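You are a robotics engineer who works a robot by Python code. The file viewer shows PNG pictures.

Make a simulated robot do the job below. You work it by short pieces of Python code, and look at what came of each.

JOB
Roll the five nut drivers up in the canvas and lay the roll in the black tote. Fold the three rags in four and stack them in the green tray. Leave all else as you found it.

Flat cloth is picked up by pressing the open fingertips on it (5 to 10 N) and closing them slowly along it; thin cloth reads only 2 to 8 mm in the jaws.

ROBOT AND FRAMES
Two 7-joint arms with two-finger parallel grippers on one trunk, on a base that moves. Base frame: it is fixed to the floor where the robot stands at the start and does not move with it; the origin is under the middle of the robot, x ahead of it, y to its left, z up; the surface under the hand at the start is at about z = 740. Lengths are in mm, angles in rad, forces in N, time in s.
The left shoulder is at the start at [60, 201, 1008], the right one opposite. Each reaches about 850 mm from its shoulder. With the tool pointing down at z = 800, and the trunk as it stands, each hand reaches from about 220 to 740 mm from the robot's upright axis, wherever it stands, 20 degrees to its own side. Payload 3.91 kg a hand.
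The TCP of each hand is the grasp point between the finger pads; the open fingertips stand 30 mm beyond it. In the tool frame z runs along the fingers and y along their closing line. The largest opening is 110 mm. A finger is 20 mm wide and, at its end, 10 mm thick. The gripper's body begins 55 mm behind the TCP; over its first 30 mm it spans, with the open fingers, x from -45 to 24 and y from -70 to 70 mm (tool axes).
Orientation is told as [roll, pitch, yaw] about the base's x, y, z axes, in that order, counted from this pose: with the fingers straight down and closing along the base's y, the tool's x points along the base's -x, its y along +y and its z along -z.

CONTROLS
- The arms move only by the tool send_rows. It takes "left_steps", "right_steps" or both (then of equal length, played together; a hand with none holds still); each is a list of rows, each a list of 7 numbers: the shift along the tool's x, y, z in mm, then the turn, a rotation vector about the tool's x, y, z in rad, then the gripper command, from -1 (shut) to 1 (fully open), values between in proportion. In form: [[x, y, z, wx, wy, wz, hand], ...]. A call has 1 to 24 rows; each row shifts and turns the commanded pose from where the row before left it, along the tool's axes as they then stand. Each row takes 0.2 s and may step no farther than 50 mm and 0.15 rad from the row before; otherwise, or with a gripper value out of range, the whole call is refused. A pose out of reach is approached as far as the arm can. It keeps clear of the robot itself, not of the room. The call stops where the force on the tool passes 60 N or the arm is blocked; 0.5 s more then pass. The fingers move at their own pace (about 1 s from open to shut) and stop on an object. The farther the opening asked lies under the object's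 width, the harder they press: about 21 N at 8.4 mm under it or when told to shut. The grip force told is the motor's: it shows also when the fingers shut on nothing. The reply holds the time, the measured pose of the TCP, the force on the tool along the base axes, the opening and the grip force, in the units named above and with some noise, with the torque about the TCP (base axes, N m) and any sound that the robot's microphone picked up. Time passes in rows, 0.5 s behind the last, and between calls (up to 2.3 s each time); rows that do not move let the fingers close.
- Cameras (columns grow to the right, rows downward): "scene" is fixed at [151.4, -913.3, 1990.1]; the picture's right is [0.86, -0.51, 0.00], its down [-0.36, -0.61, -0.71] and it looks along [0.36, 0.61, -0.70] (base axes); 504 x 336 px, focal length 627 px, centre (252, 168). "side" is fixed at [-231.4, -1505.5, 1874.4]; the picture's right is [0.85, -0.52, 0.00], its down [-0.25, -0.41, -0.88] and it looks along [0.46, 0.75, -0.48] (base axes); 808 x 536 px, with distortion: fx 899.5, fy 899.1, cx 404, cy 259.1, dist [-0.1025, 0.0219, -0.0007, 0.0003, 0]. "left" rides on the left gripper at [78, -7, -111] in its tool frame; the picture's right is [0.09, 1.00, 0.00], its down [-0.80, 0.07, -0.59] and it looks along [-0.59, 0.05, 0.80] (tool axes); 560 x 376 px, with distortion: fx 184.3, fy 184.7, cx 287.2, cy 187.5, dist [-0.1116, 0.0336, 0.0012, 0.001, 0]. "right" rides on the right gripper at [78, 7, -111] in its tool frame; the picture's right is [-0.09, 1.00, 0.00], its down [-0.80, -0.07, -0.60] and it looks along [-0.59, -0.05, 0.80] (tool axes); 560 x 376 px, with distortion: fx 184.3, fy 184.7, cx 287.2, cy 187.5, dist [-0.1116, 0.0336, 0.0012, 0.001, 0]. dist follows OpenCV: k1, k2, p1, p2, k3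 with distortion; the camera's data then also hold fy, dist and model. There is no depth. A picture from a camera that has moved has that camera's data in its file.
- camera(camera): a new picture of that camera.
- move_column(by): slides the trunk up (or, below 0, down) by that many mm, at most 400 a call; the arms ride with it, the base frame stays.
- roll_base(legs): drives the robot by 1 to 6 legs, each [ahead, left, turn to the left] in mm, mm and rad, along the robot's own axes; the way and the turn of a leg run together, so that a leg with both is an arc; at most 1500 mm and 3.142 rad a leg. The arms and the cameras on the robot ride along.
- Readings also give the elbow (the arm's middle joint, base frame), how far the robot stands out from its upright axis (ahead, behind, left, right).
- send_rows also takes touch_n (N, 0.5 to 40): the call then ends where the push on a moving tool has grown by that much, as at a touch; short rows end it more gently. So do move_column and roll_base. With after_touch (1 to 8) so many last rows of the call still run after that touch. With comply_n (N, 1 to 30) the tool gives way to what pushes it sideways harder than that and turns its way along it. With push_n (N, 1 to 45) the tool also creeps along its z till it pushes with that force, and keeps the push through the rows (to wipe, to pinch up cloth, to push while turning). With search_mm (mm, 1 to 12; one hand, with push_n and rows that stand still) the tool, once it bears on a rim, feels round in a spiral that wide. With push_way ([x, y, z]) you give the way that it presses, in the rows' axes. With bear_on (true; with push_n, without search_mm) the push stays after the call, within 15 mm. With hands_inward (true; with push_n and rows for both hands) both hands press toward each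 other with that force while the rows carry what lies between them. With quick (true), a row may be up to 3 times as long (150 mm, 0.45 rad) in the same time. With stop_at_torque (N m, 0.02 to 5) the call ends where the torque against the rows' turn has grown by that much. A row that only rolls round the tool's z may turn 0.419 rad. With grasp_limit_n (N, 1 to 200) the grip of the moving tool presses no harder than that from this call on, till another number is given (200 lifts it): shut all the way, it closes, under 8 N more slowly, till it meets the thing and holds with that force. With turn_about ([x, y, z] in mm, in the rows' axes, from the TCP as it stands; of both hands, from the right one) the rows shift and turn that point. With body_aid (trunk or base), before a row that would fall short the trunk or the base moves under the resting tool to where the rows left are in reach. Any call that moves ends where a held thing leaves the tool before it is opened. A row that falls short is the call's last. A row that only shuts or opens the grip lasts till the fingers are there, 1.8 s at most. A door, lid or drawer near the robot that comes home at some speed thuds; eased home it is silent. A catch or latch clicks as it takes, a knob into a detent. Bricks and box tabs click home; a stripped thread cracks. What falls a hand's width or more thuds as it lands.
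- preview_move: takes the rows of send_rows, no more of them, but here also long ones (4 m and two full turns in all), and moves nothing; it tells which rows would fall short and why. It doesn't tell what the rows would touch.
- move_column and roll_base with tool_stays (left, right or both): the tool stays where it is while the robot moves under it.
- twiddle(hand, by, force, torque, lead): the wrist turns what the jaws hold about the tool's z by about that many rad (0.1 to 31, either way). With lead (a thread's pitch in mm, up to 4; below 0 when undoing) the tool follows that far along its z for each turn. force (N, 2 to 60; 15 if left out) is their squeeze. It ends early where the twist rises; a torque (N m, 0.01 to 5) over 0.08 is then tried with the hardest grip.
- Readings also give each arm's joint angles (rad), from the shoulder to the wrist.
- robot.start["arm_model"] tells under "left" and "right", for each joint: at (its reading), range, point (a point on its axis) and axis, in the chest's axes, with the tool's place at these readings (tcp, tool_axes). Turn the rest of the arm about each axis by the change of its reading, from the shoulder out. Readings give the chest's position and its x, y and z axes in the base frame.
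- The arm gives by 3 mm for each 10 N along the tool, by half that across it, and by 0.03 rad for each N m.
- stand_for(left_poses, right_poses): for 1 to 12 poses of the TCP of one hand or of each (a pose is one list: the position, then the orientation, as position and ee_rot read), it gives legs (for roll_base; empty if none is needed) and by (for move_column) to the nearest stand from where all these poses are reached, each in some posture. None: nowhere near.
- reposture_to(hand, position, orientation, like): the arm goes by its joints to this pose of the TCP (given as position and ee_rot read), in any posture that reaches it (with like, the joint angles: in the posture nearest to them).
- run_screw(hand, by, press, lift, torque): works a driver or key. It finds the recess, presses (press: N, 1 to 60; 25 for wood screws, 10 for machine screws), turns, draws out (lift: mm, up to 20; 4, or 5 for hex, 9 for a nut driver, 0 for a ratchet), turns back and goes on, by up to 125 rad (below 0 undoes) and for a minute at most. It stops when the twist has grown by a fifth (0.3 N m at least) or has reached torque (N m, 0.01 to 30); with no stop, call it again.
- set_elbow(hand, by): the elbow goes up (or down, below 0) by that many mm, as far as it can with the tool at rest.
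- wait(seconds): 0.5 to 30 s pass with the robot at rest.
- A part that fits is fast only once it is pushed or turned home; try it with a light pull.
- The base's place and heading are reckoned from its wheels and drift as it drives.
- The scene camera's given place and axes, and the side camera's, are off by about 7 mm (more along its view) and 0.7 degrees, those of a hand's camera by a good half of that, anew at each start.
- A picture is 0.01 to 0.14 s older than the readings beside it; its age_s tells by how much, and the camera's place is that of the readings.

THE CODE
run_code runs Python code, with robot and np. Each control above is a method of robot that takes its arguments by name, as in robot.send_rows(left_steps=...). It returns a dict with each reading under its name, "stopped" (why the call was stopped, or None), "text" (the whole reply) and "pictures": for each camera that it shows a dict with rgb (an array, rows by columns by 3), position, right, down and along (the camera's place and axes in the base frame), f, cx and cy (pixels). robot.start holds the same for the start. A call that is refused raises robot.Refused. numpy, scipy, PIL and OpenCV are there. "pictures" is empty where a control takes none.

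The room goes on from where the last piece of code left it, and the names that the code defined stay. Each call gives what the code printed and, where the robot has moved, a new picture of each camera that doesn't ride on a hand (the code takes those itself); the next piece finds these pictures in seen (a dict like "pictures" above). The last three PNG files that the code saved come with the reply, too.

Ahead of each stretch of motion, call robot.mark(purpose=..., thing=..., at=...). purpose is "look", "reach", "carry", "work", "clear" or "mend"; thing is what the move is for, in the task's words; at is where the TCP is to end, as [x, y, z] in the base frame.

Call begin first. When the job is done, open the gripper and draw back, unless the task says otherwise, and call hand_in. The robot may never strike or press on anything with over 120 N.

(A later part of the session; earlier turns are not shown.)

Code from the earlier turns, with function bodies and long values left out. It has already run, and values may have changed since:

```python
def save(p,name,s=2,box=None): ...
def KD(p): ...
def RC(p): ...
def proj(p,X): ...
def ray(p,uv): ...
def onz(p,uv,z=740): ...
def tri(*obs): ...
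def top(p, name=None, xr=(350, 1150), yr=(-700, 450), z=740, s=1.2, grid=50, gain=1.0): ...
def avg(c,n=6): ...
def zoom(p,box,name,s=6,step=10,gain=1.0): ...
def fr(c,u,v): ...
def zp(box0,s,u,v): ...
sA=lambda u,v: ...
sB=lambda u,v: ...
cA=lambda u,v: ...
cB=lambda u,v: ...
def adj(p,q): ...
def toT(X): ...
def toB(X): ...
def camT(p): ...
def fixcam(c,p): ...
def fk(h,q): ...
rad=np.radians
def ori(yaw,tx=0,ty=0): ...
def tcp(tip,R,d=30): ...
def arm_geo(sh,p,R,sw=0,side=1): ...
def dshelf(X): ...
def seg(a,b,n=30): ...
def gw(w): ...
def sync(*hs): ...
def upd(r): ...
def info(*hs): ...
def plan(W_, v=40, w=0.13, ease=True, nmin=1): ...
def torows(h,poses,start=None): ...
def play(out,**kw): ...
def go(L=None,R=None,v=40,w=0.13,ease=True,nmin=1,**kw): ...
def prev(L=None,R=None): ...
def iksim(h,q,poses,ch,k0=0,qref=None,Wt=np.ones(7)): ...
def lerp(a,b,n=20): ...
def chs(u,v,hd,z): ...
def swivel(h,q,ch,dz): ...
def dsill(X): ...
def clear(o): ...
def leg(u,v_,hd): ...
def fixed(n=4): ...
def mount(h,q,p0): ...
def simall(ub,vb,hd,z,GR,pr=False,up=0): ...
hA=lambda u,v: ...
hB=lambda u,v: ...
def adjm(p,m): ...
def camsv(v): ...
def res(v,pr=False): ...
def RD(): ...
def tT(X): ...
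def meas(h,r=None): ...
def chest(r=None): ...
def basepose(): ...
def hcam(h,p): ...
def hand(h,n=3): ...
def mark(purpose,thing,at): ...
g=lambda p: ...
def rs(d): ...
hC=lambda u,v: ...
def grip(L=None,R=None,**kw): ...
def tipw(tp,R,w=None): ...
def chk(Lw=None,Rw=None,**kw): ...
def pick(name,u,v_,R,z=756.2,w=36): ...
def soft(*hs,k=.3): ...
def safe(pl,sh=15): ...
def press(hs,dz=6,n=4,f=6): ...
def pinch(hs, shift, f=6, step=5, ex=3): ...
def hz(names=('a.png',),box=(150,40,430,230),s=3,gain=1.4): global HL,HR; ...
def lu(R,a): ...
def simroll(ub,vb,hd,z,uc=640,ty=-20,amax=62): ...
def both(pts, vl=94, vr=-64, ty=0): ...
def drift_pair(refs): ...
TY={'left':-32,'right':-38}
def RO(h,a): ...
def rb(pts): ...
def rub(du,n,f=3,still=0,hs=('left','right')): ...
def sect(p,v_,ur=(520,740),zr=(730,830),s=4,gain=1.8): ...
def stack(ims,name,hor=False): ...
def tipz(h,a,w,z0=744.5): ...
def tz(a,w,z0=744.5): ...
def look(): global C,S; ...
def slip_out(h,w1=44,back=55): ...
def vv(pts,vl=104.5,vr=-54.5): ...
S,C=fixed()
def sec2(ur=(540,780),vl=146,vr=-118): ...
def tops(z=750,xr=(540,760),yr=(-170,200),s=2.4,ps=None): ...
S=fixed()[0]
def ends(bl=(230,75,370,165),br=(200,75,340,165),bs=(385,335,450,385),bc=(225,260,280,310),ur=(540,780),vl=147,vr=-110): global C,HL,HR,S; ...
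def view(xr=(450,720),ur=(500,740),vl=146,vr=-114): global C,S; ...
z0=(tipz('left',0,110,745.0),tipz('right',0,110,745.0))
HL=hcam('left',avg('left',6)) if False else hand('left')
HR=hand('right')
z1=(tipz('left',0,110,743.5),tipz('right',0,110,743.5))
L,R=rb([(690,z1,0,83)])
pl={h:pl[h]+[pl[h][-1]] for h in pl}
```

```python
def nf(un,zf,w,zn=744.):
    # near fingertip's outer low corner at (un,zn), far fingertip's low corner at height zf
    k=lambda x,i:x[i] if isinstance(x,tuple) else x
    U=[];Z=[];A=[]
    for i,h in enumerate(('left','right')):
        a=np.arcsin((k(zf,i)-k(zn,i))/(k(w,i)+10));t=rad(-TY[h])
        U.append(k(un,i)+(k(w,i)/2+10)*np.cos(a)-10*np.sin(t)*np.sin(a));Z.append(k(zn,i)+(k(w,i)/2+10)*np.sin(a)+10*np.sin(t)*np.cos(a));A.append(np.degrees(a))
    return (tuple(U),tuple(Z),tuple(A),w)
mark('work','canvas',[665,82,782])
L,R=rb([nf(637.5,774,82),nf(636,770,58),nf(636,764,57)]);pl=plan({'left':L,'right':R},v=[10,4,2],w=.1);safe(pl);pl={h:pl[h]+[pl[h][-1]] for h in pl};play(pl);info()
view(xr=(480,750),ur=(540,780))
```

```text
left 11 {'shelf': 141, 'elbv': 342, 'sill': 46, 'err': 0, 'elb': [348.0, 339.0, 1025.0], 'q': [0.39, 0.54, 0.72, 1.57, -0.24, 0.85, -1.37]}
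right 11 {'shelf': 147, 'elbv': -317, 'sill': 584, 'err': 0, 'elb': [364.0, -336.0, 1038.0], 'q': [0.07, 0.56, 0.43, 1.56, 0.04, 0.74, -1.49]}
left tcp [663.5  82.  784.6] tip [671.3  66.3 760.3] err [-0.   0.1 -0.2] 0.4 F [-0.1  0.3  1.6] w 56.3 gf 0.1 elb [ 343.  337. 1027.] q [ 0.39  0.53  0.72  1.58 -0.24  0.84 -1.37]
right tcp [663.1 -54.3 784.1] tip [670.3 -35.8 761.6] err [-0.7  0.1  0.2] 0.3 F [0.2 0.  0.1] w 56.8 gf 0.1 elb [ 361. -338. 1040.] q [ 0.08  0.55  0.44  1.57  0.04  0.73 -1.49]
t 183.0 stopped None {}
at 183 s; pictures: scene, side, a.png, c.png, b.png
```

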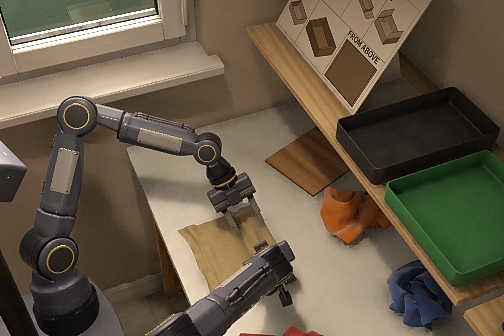

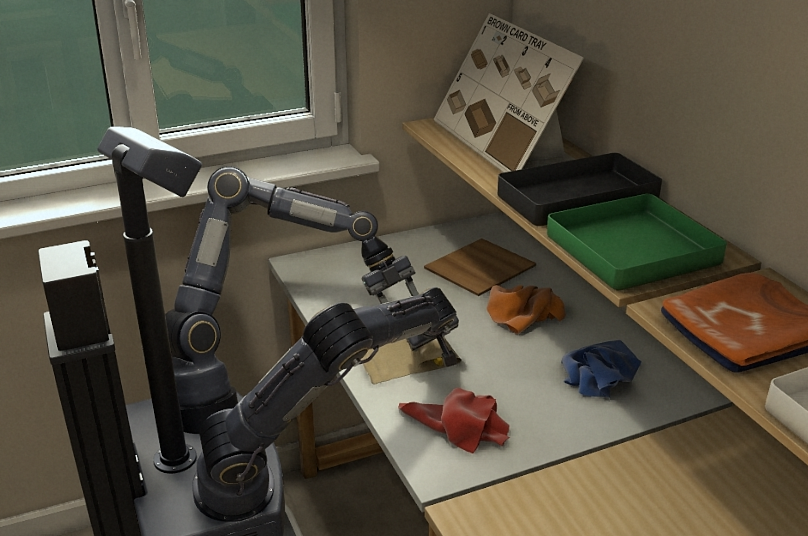

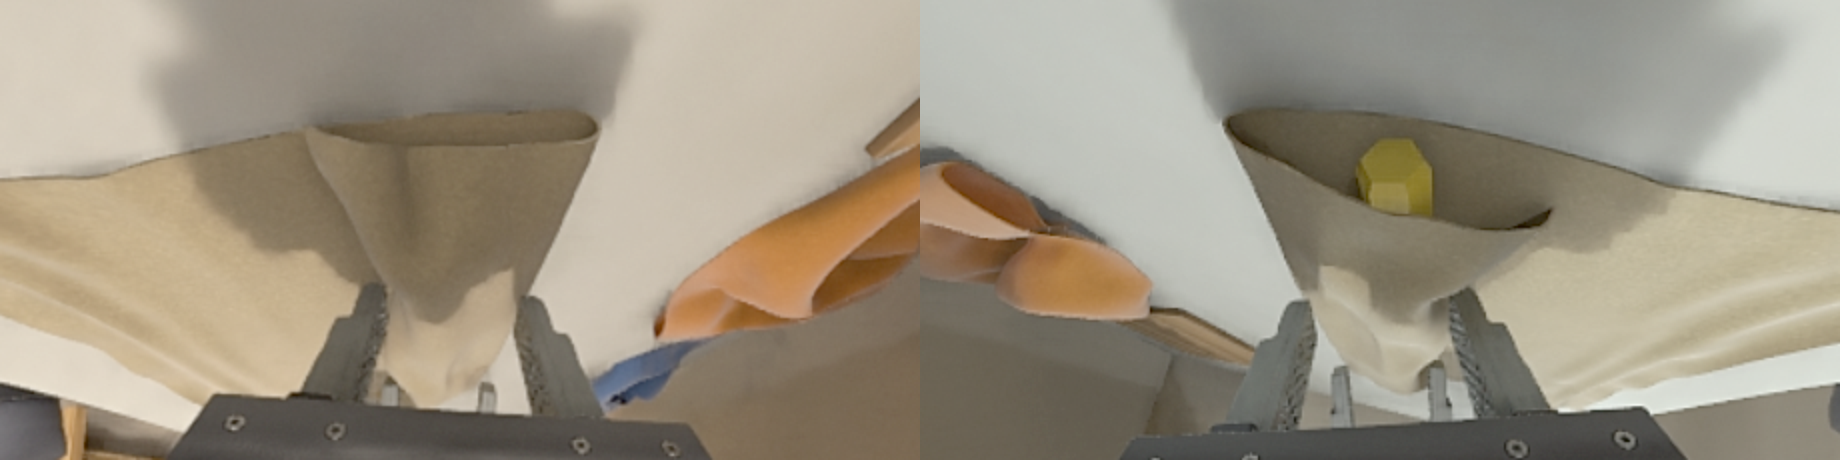

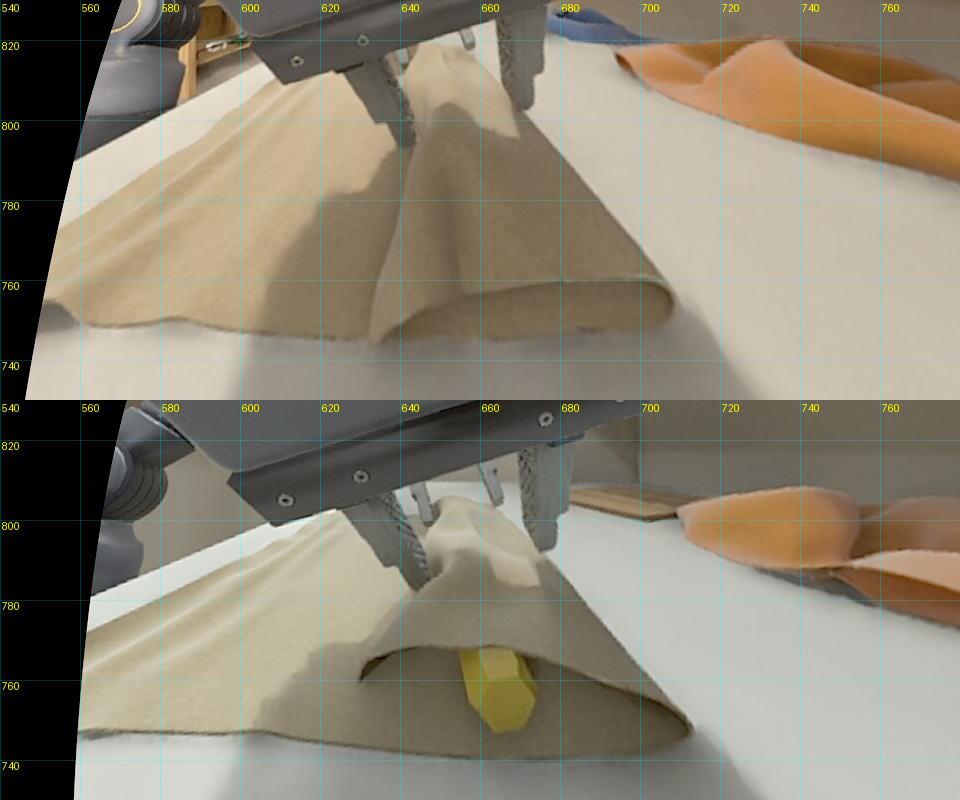

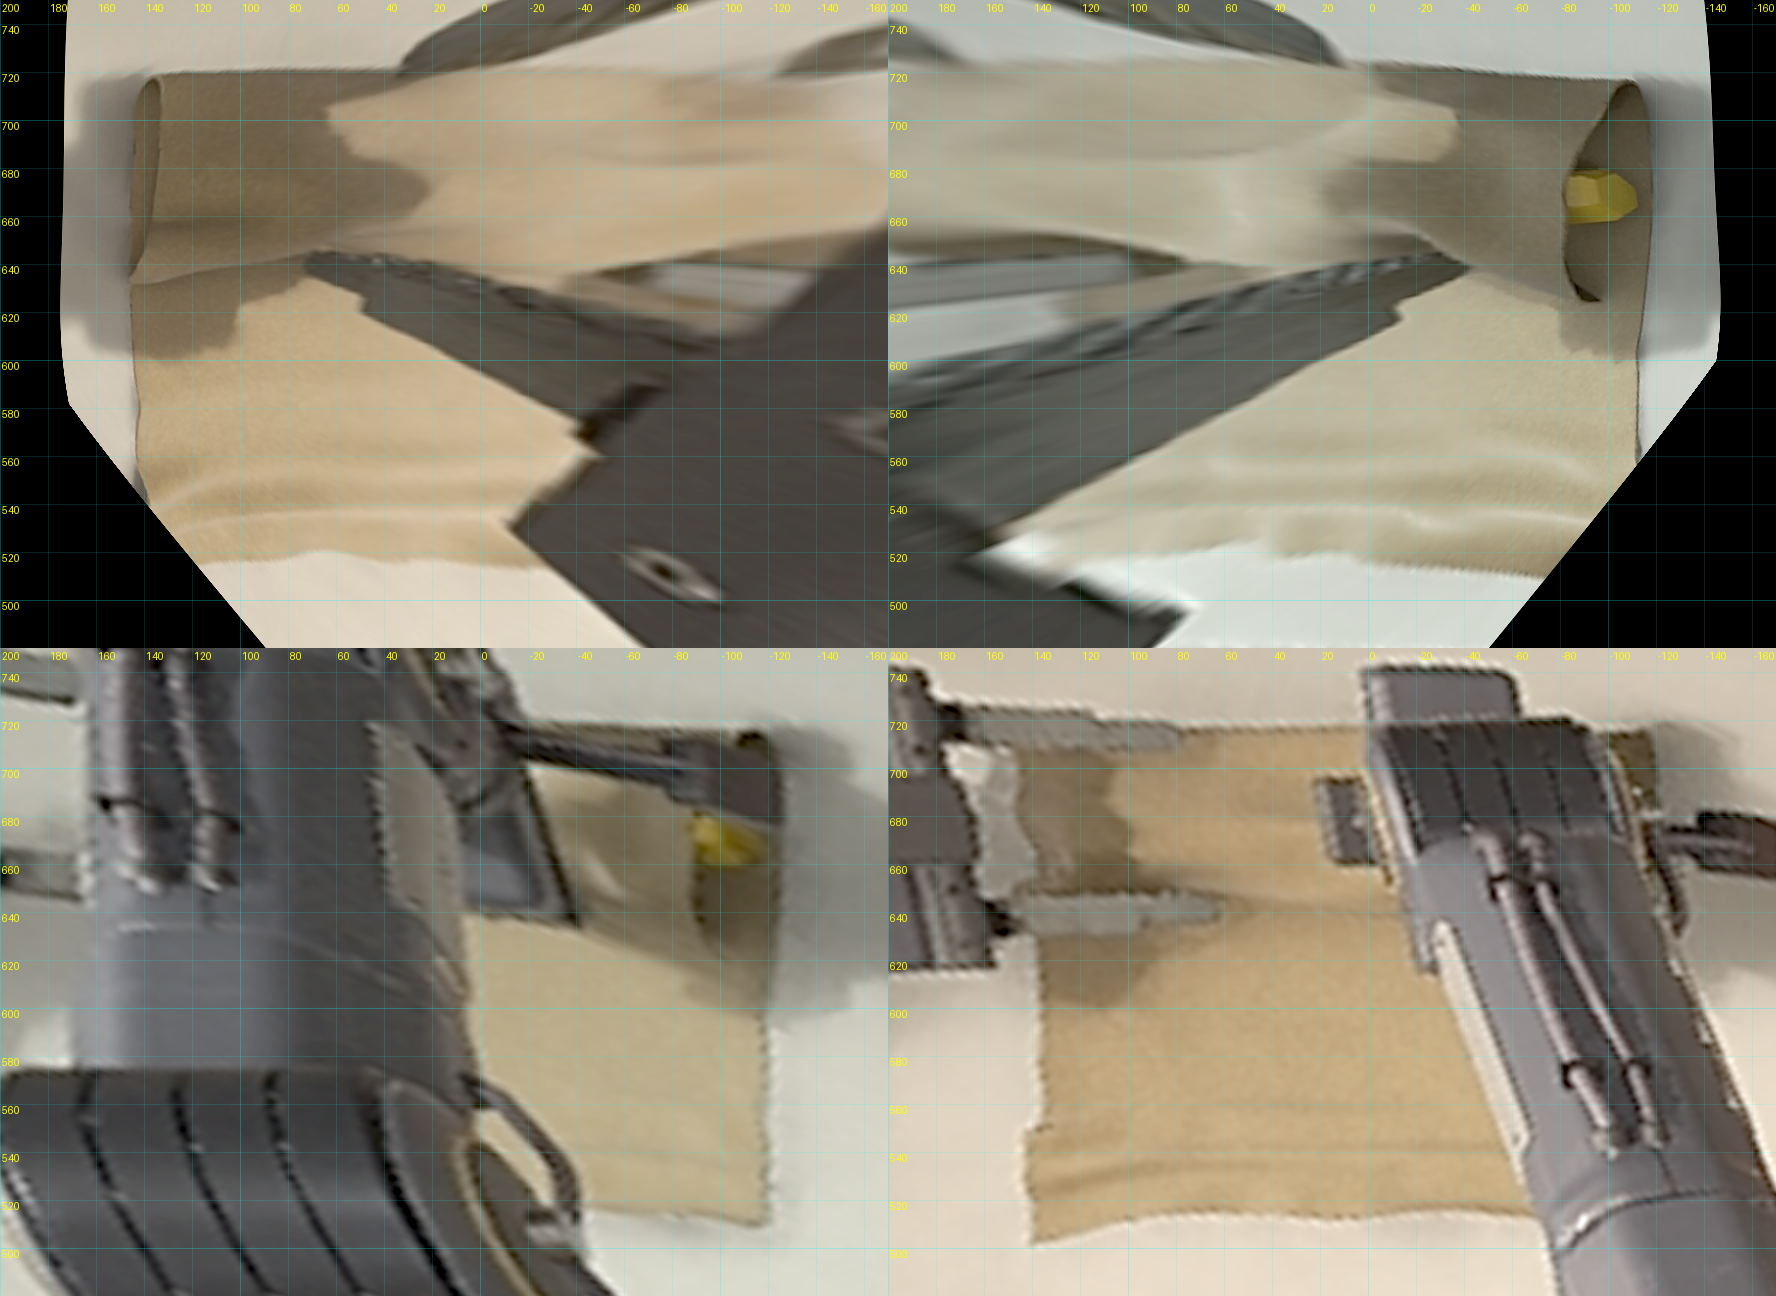

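```python
mark('work','canvas',[628,82,782])
L,R=rb([nf(635,760,54),nf(624,760,45),nf(612,760,36)]);pl=plan({'left':L,'right':R},v=[2.5,5,5],w=.1,ease=False);safe(pl);pl={h:pl[h]+[pl[h][-1]] for h in pl};play(pl);info()
view(xr=(480,750),ur=(540,780))
```

```text
left 8 {'shelf': 196, 'elbv': 343, 'sill': 46, 'err': 0, 'elb': [312.0, 343.0, 1042.0], 'q': [0.47, 0.43, 0.76, 1.75, -0.19, 0.73, -1.41]}
right 8 {'shelf': 198, 'elbv': -334, 'sill': 584, 'err': 0, 'elb': [334.0, -344.0, 1052.0], 'q': [0.11, 0.46, 0.47, 1.74, 0.06, 0.62, -1.52]}
left tcp [627.2  82.  782.6] tip [636.1  66.2 758.7] err [-0.3  0.1  0. ] 0.4 F [0.6 0.1 1.5] w 34.8 gf 0.1 elb [ 309.  341. 1044.] q [ 0.47  0.42  0.76  1.75 -0.19  0.73 -1.4 ]
right tcp [627.4 -53.6 782.1] tip [635.8 -35.2 759.9] err [-0.4  0.9  0.4] 0.3 F [ 0.5 -0.   0.2] w 34.1 gf 0.0 elb [ 331. -345. 1054.] q [ 0.1   0.46  0.47  1.74  0.06  0.61 -1.51]
t 185.3 stopped None {}
at 185 s; pictures: scene, side, a.png, c.png, b.png
```

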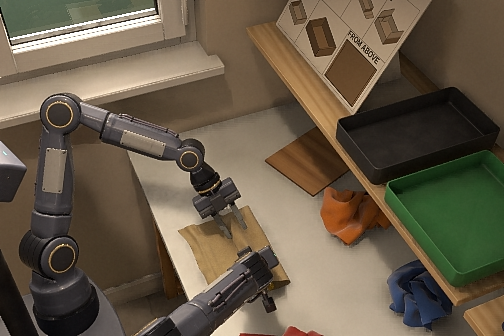

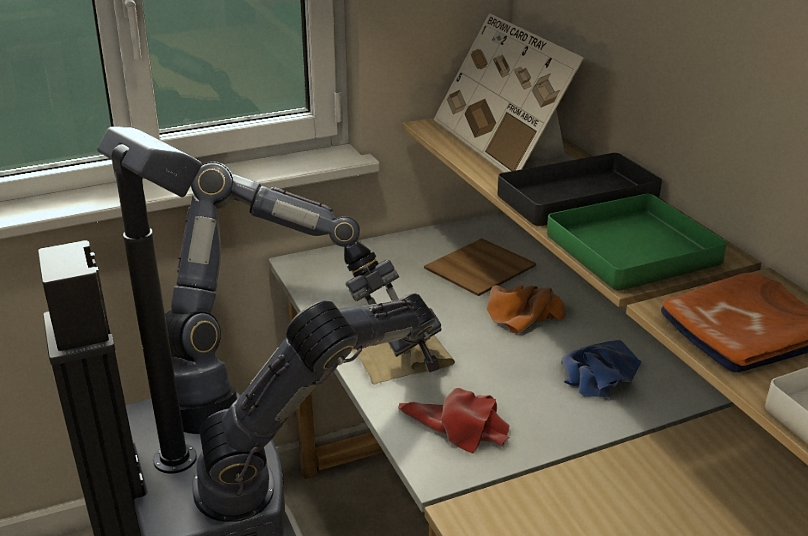

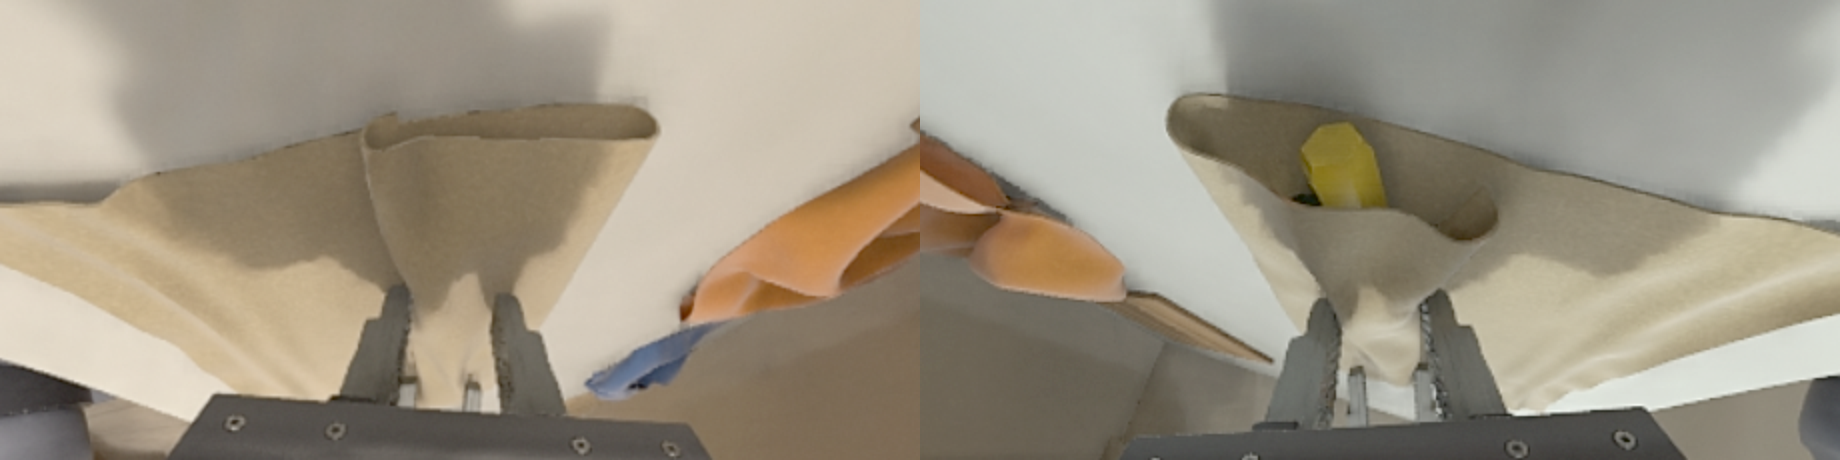

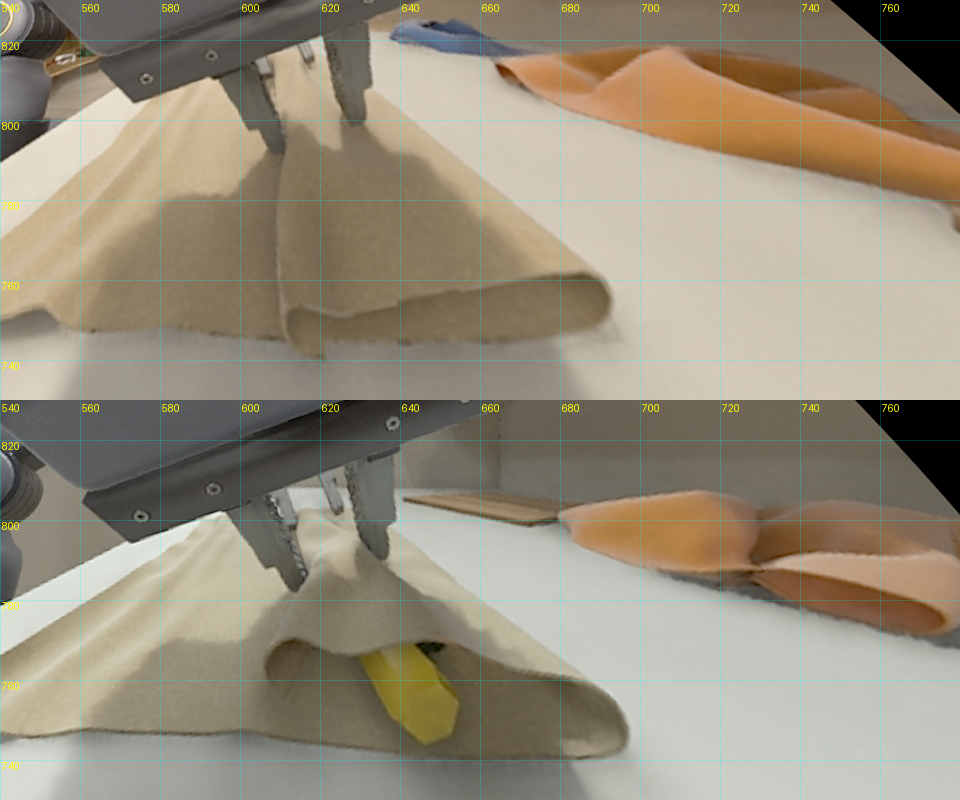

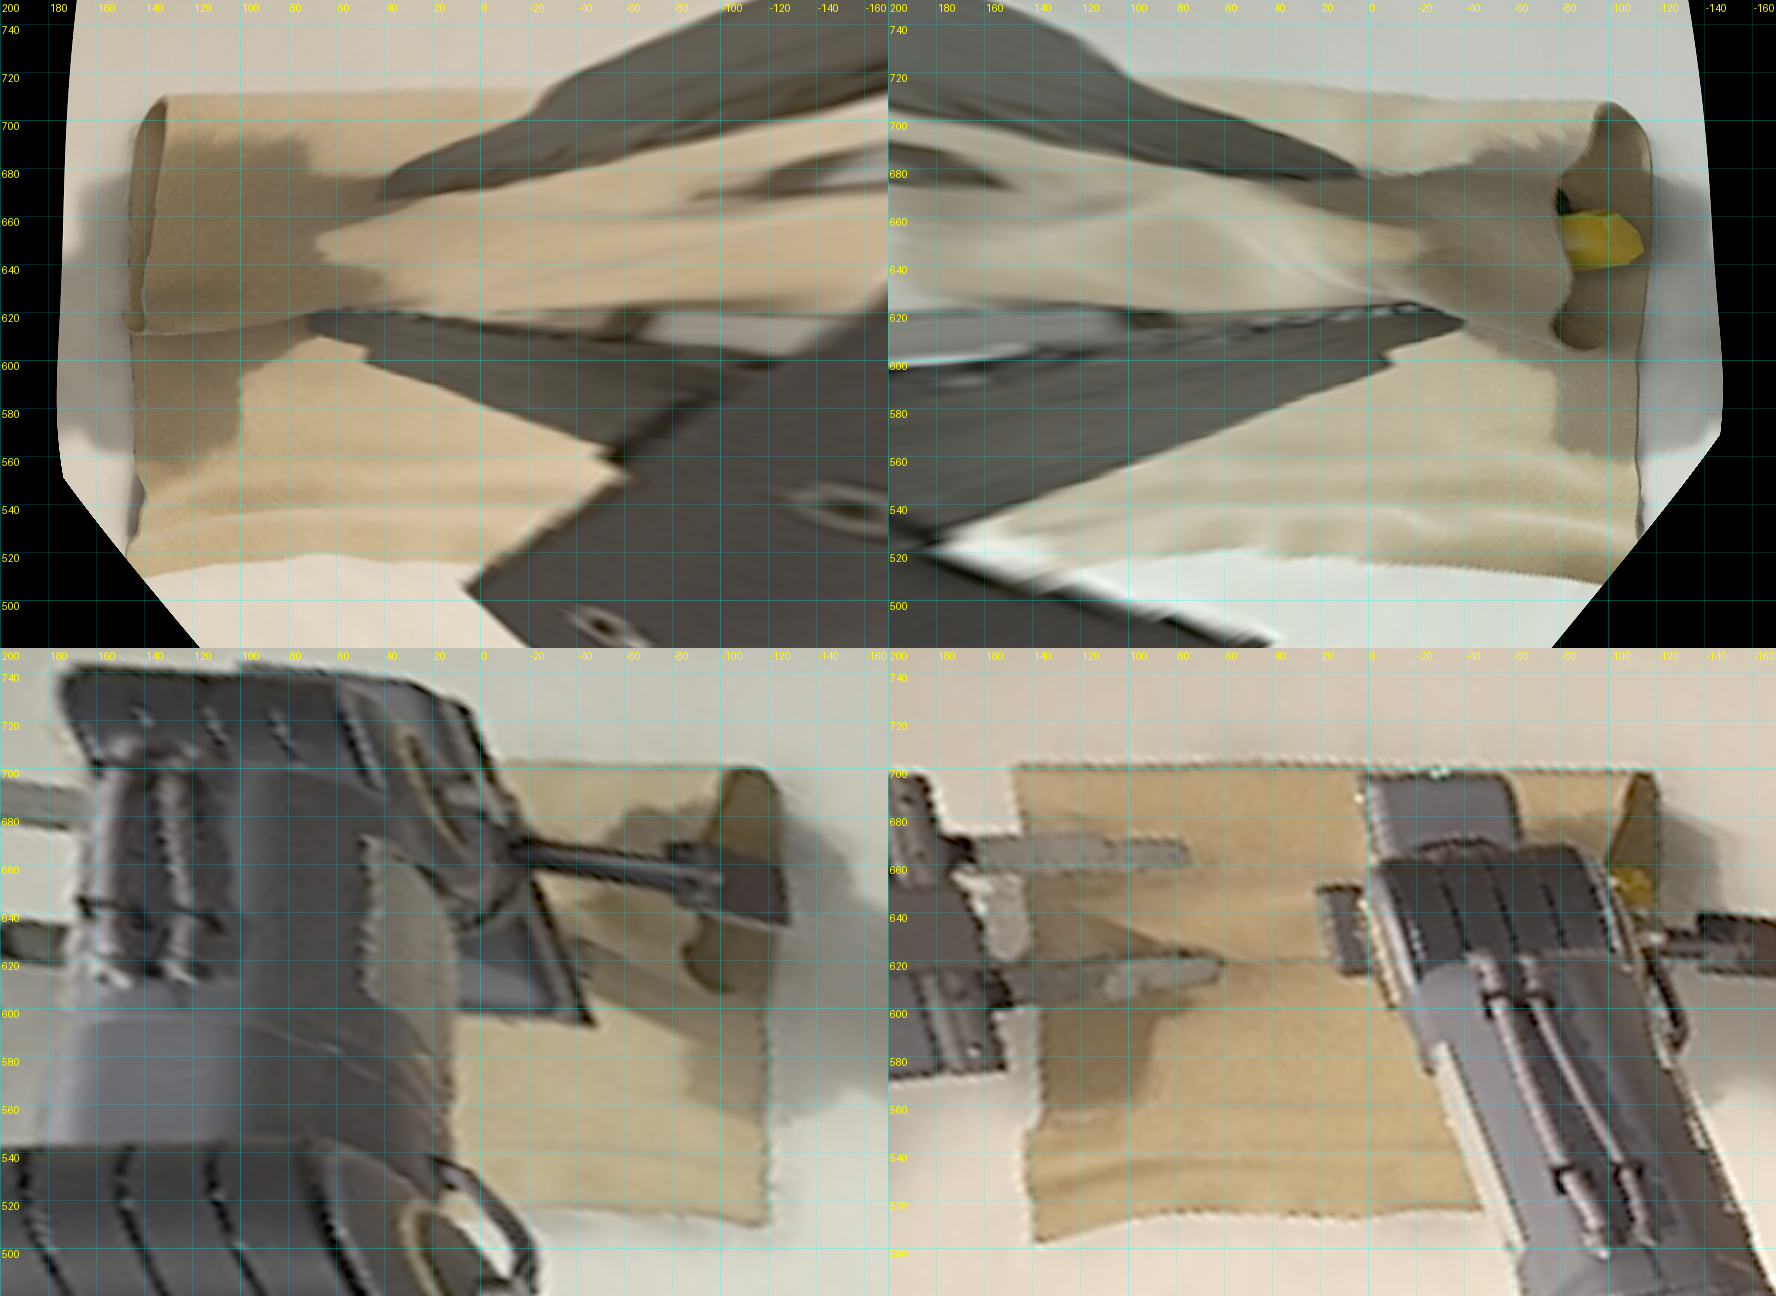

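```python
mark('work','canvas',[685,82,775])
z0=(tipz('left',0,110,745.),tipz('right',0,110,745.))
L,R=rb([nf(612,772,42),nf(611,772,92),(666,z0,0,90)]);pl=plan({'left':L,'right':R},v=[6,6,6],w=.1);safe(pl);play(pl);info()
L,R=rb([(686,z0,0,50)]);pl=plan({'left':L,'right':R},v=2.9,ease=False);pl={h:pl[h]+[pl[h][-1]] for h in pl};play(pl);info()
view(xr=(480,750),ur=(540,780))
```

```text
left 12 {'shelf': 154, 'elbv': 344, 'sill': 48, 'err': 0, 'elb': [390.0, 326.0, 1000.0], 'q': [0.3, 0.68, 0.66, 1.33, -0.2, 1.19, -1.26]}
right 12 {'shelf': 160, 'elbv': -321, 'sill': 584, 'err': 0, 'elb': [399.0, -321.0, 1016.0], 'q': [0.03, 0.69, 0.39, 1.34, 0.07, 1.07, -1.34]}
left tcp [665.6  81.8 775.7] tip [665.6  65.8 750.3] err [-0.4 -0.1 -0. ] 0.3 F [-0.6  0.1  1. ] w 91.3 gf 0.0 elb [ 386.  325. 1003.] q [ 0.3   0.67  0.66  1.35 -0.2   1.18 -1.26]
right tcp [665.3 -54.  775.5] tip [665.5 -35.5 751.9] err [-0.7  0.4  0.7] 0.3 F [ 0.5 -0.4  0. ] w 91.5 gf 0.1 elb [ 396. -325. 1019.] q [ 0.04  0.68  0.4   1.36  0.06  1.05 -1.34]
t 188.1 stopped None {}
left tcp [685.8  82.2 775.3] tip [685.8  66.3 749.8] err [-0.2  0.3 -0.4] 0.3 F [-0.3  0.4  1.4] w 49.5 gf 0.8 elb [401. 318. 993.] q [ 0.27  0.72  0.64  1.25 -0.22  1.23 -1.26]
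right tcp [685.  -53.8 775.6] tip [685.2 -35.4 751.9] err [-1.   0.6  0.8] 0.4 F [ 0.4 -0.1  0.4] w 49.7 gf 0.3 elb [ 409. -318. 1009.] q [ 0.02  0.73  0.39  1.26  0.05  1.1  -1.33]
t 190.0 stopped None {}
at 190 s; pictures: scene, side, a.png, c.png, b.png
```

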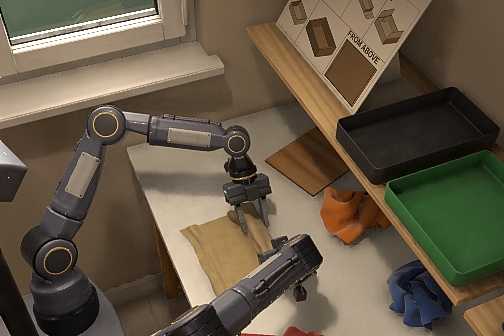

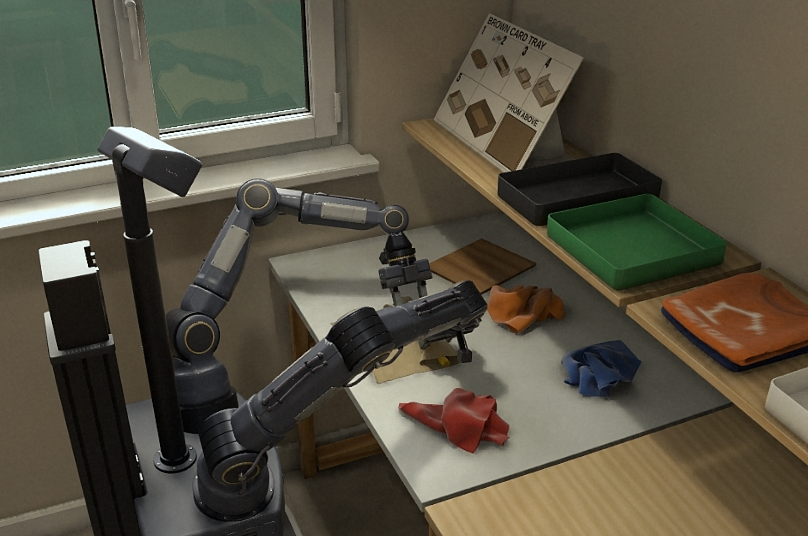

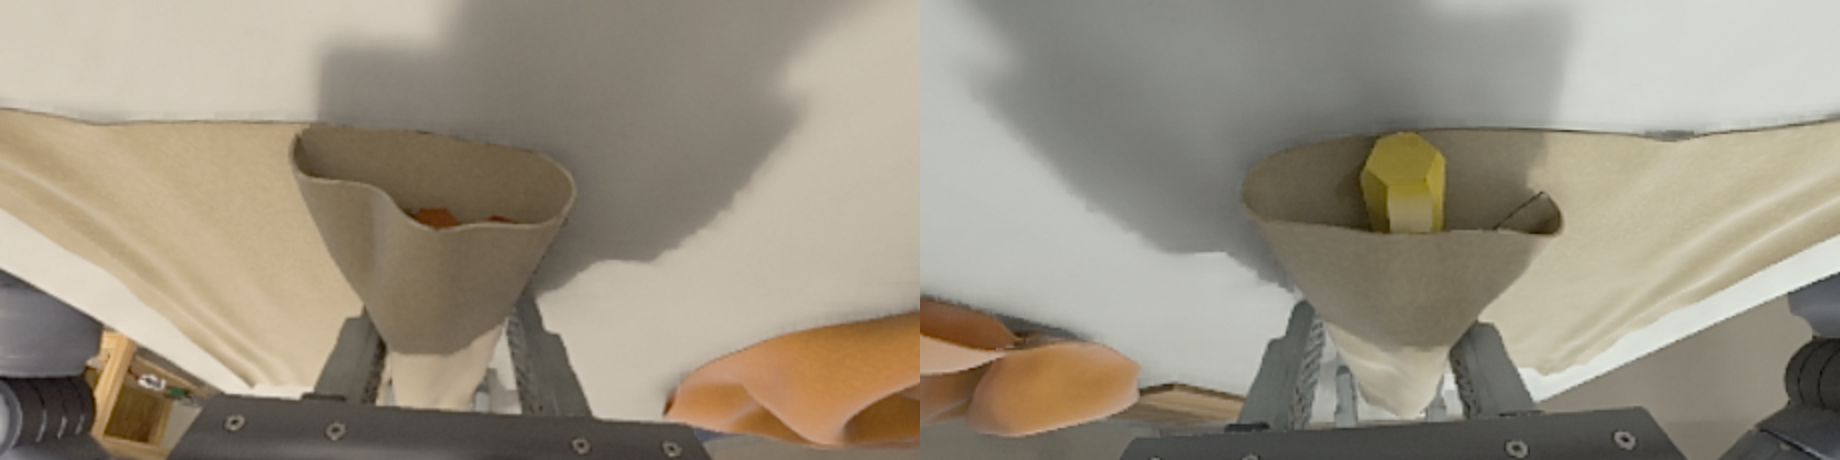

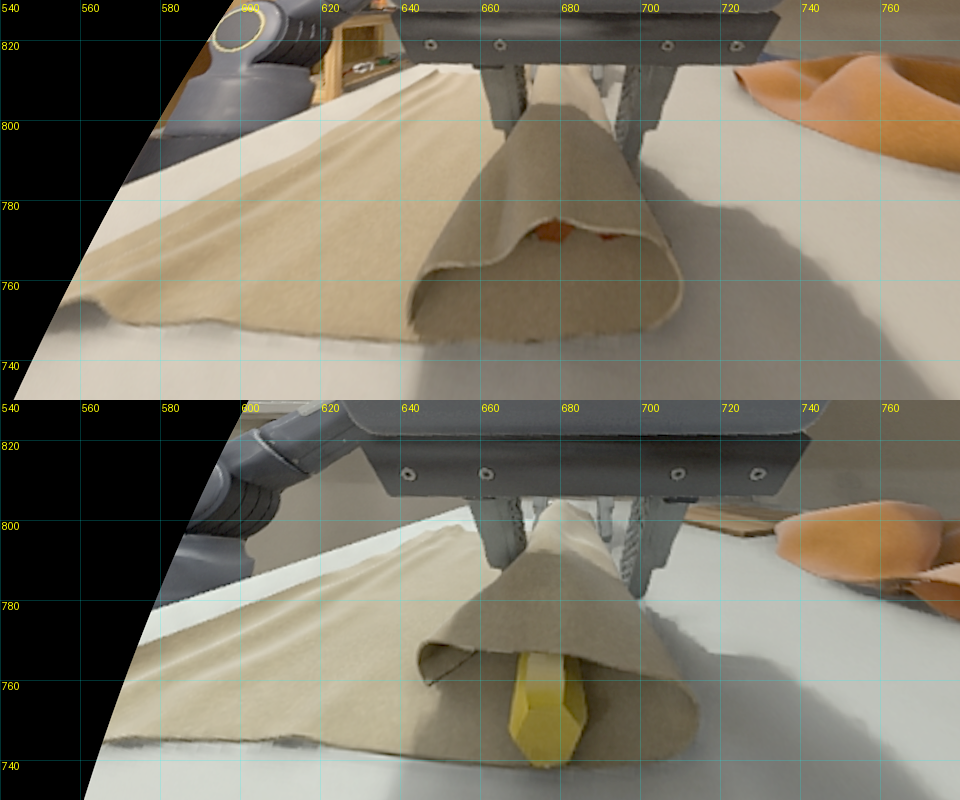

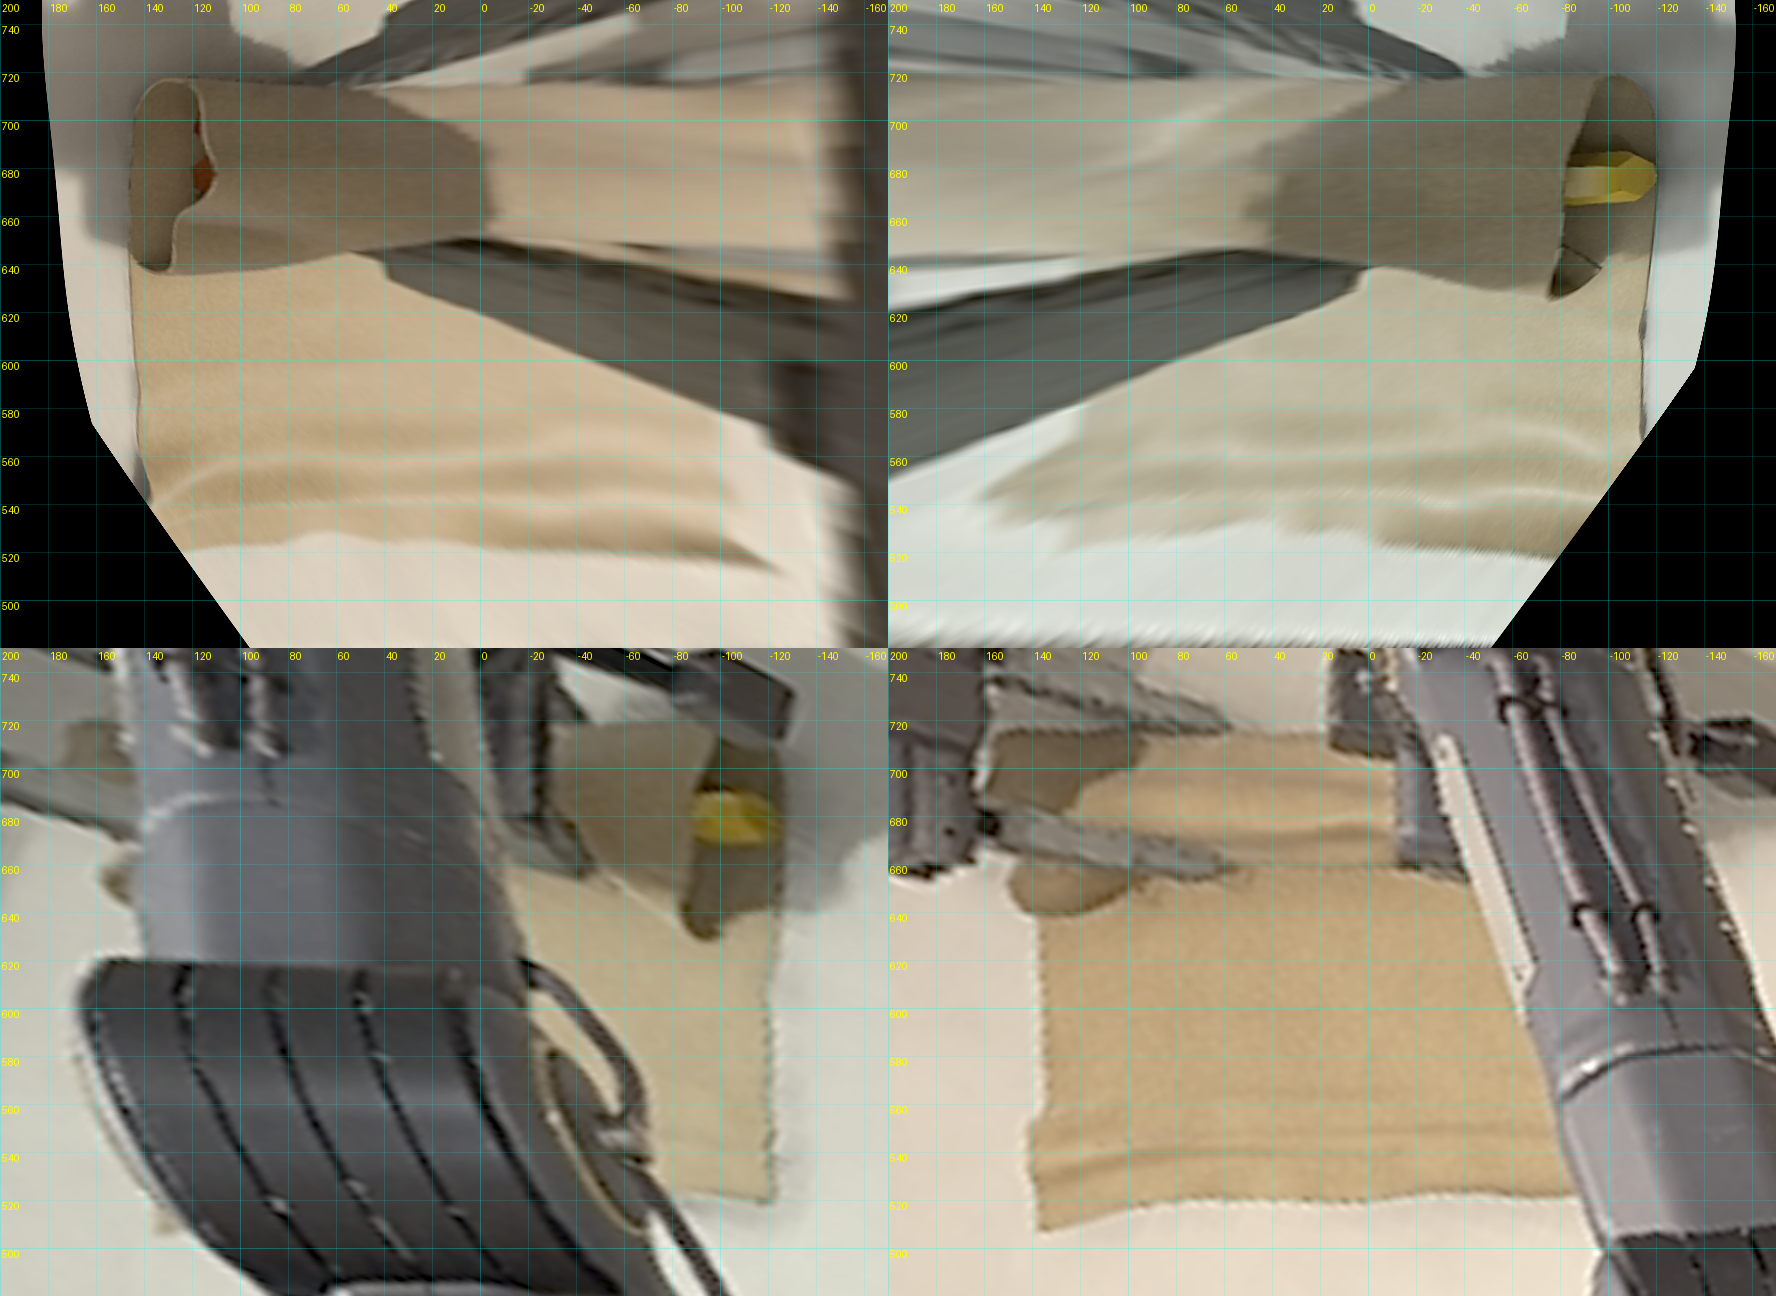

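```python
mark('work','canvas',[711,82,775])
z1=(tipz('left',0,110,744.3),tipz('right',0,110,744.0))
L,R=rb([(701,z1,0,80),(712,z1,0,70)]);pl=plan({'left':L,'right':R},v=[3,2.2],ease=False);pl={h:pl[h]+[pl[h][-1]] for h in pl};safe(pl);play(pl);info()
view(xr=(500,770),ur=(560,800))
```

```text
left 12 {'shelf': 115, 'elbv': 318, 'sill': 60, 'err': 0, 'elb': [425.0, 309.0, 976.0], 'q': [0.23, 0.8, 0.62, 1.1, -0.24, 1.29, -1.28]}
right 12 {'shelf': 124, 'elbv': -307, 'sill': 584, 'err': 0, 'elb': [432.0, -307.0, 990.0], 'q': [0.01, 0.82, 0.38, 1.11, 0.03, 1.17, -1.34]}
left tcp [711.3  82.6 775. ] tip [711.6  66.8 749.5] err [-0.7  0.7 -0. ] 0.4 F [-0.7  0.   1.1] w 68.9 gf 0.4 elb [420. 310. 980.] q [ 0.23  0.79  0.62  1.13 -0.24  1.28 -1.28]
right tcp [711.3 -54.3 774.2] tip [711.4 -35.7 750.6] err [-0.7  0.2  0.4] 0.3 F [ 0.3 -0.3  0.3] w 70.4 gf 0.0 elb [ 428. -309.  993.] q [ 0.01  0.81  0.38  1.13  0.04  1.16 -1.34]
t 193.1 stopped None {}
at 193 s; pictures: scene, side, a.png, c.png, b.png
```

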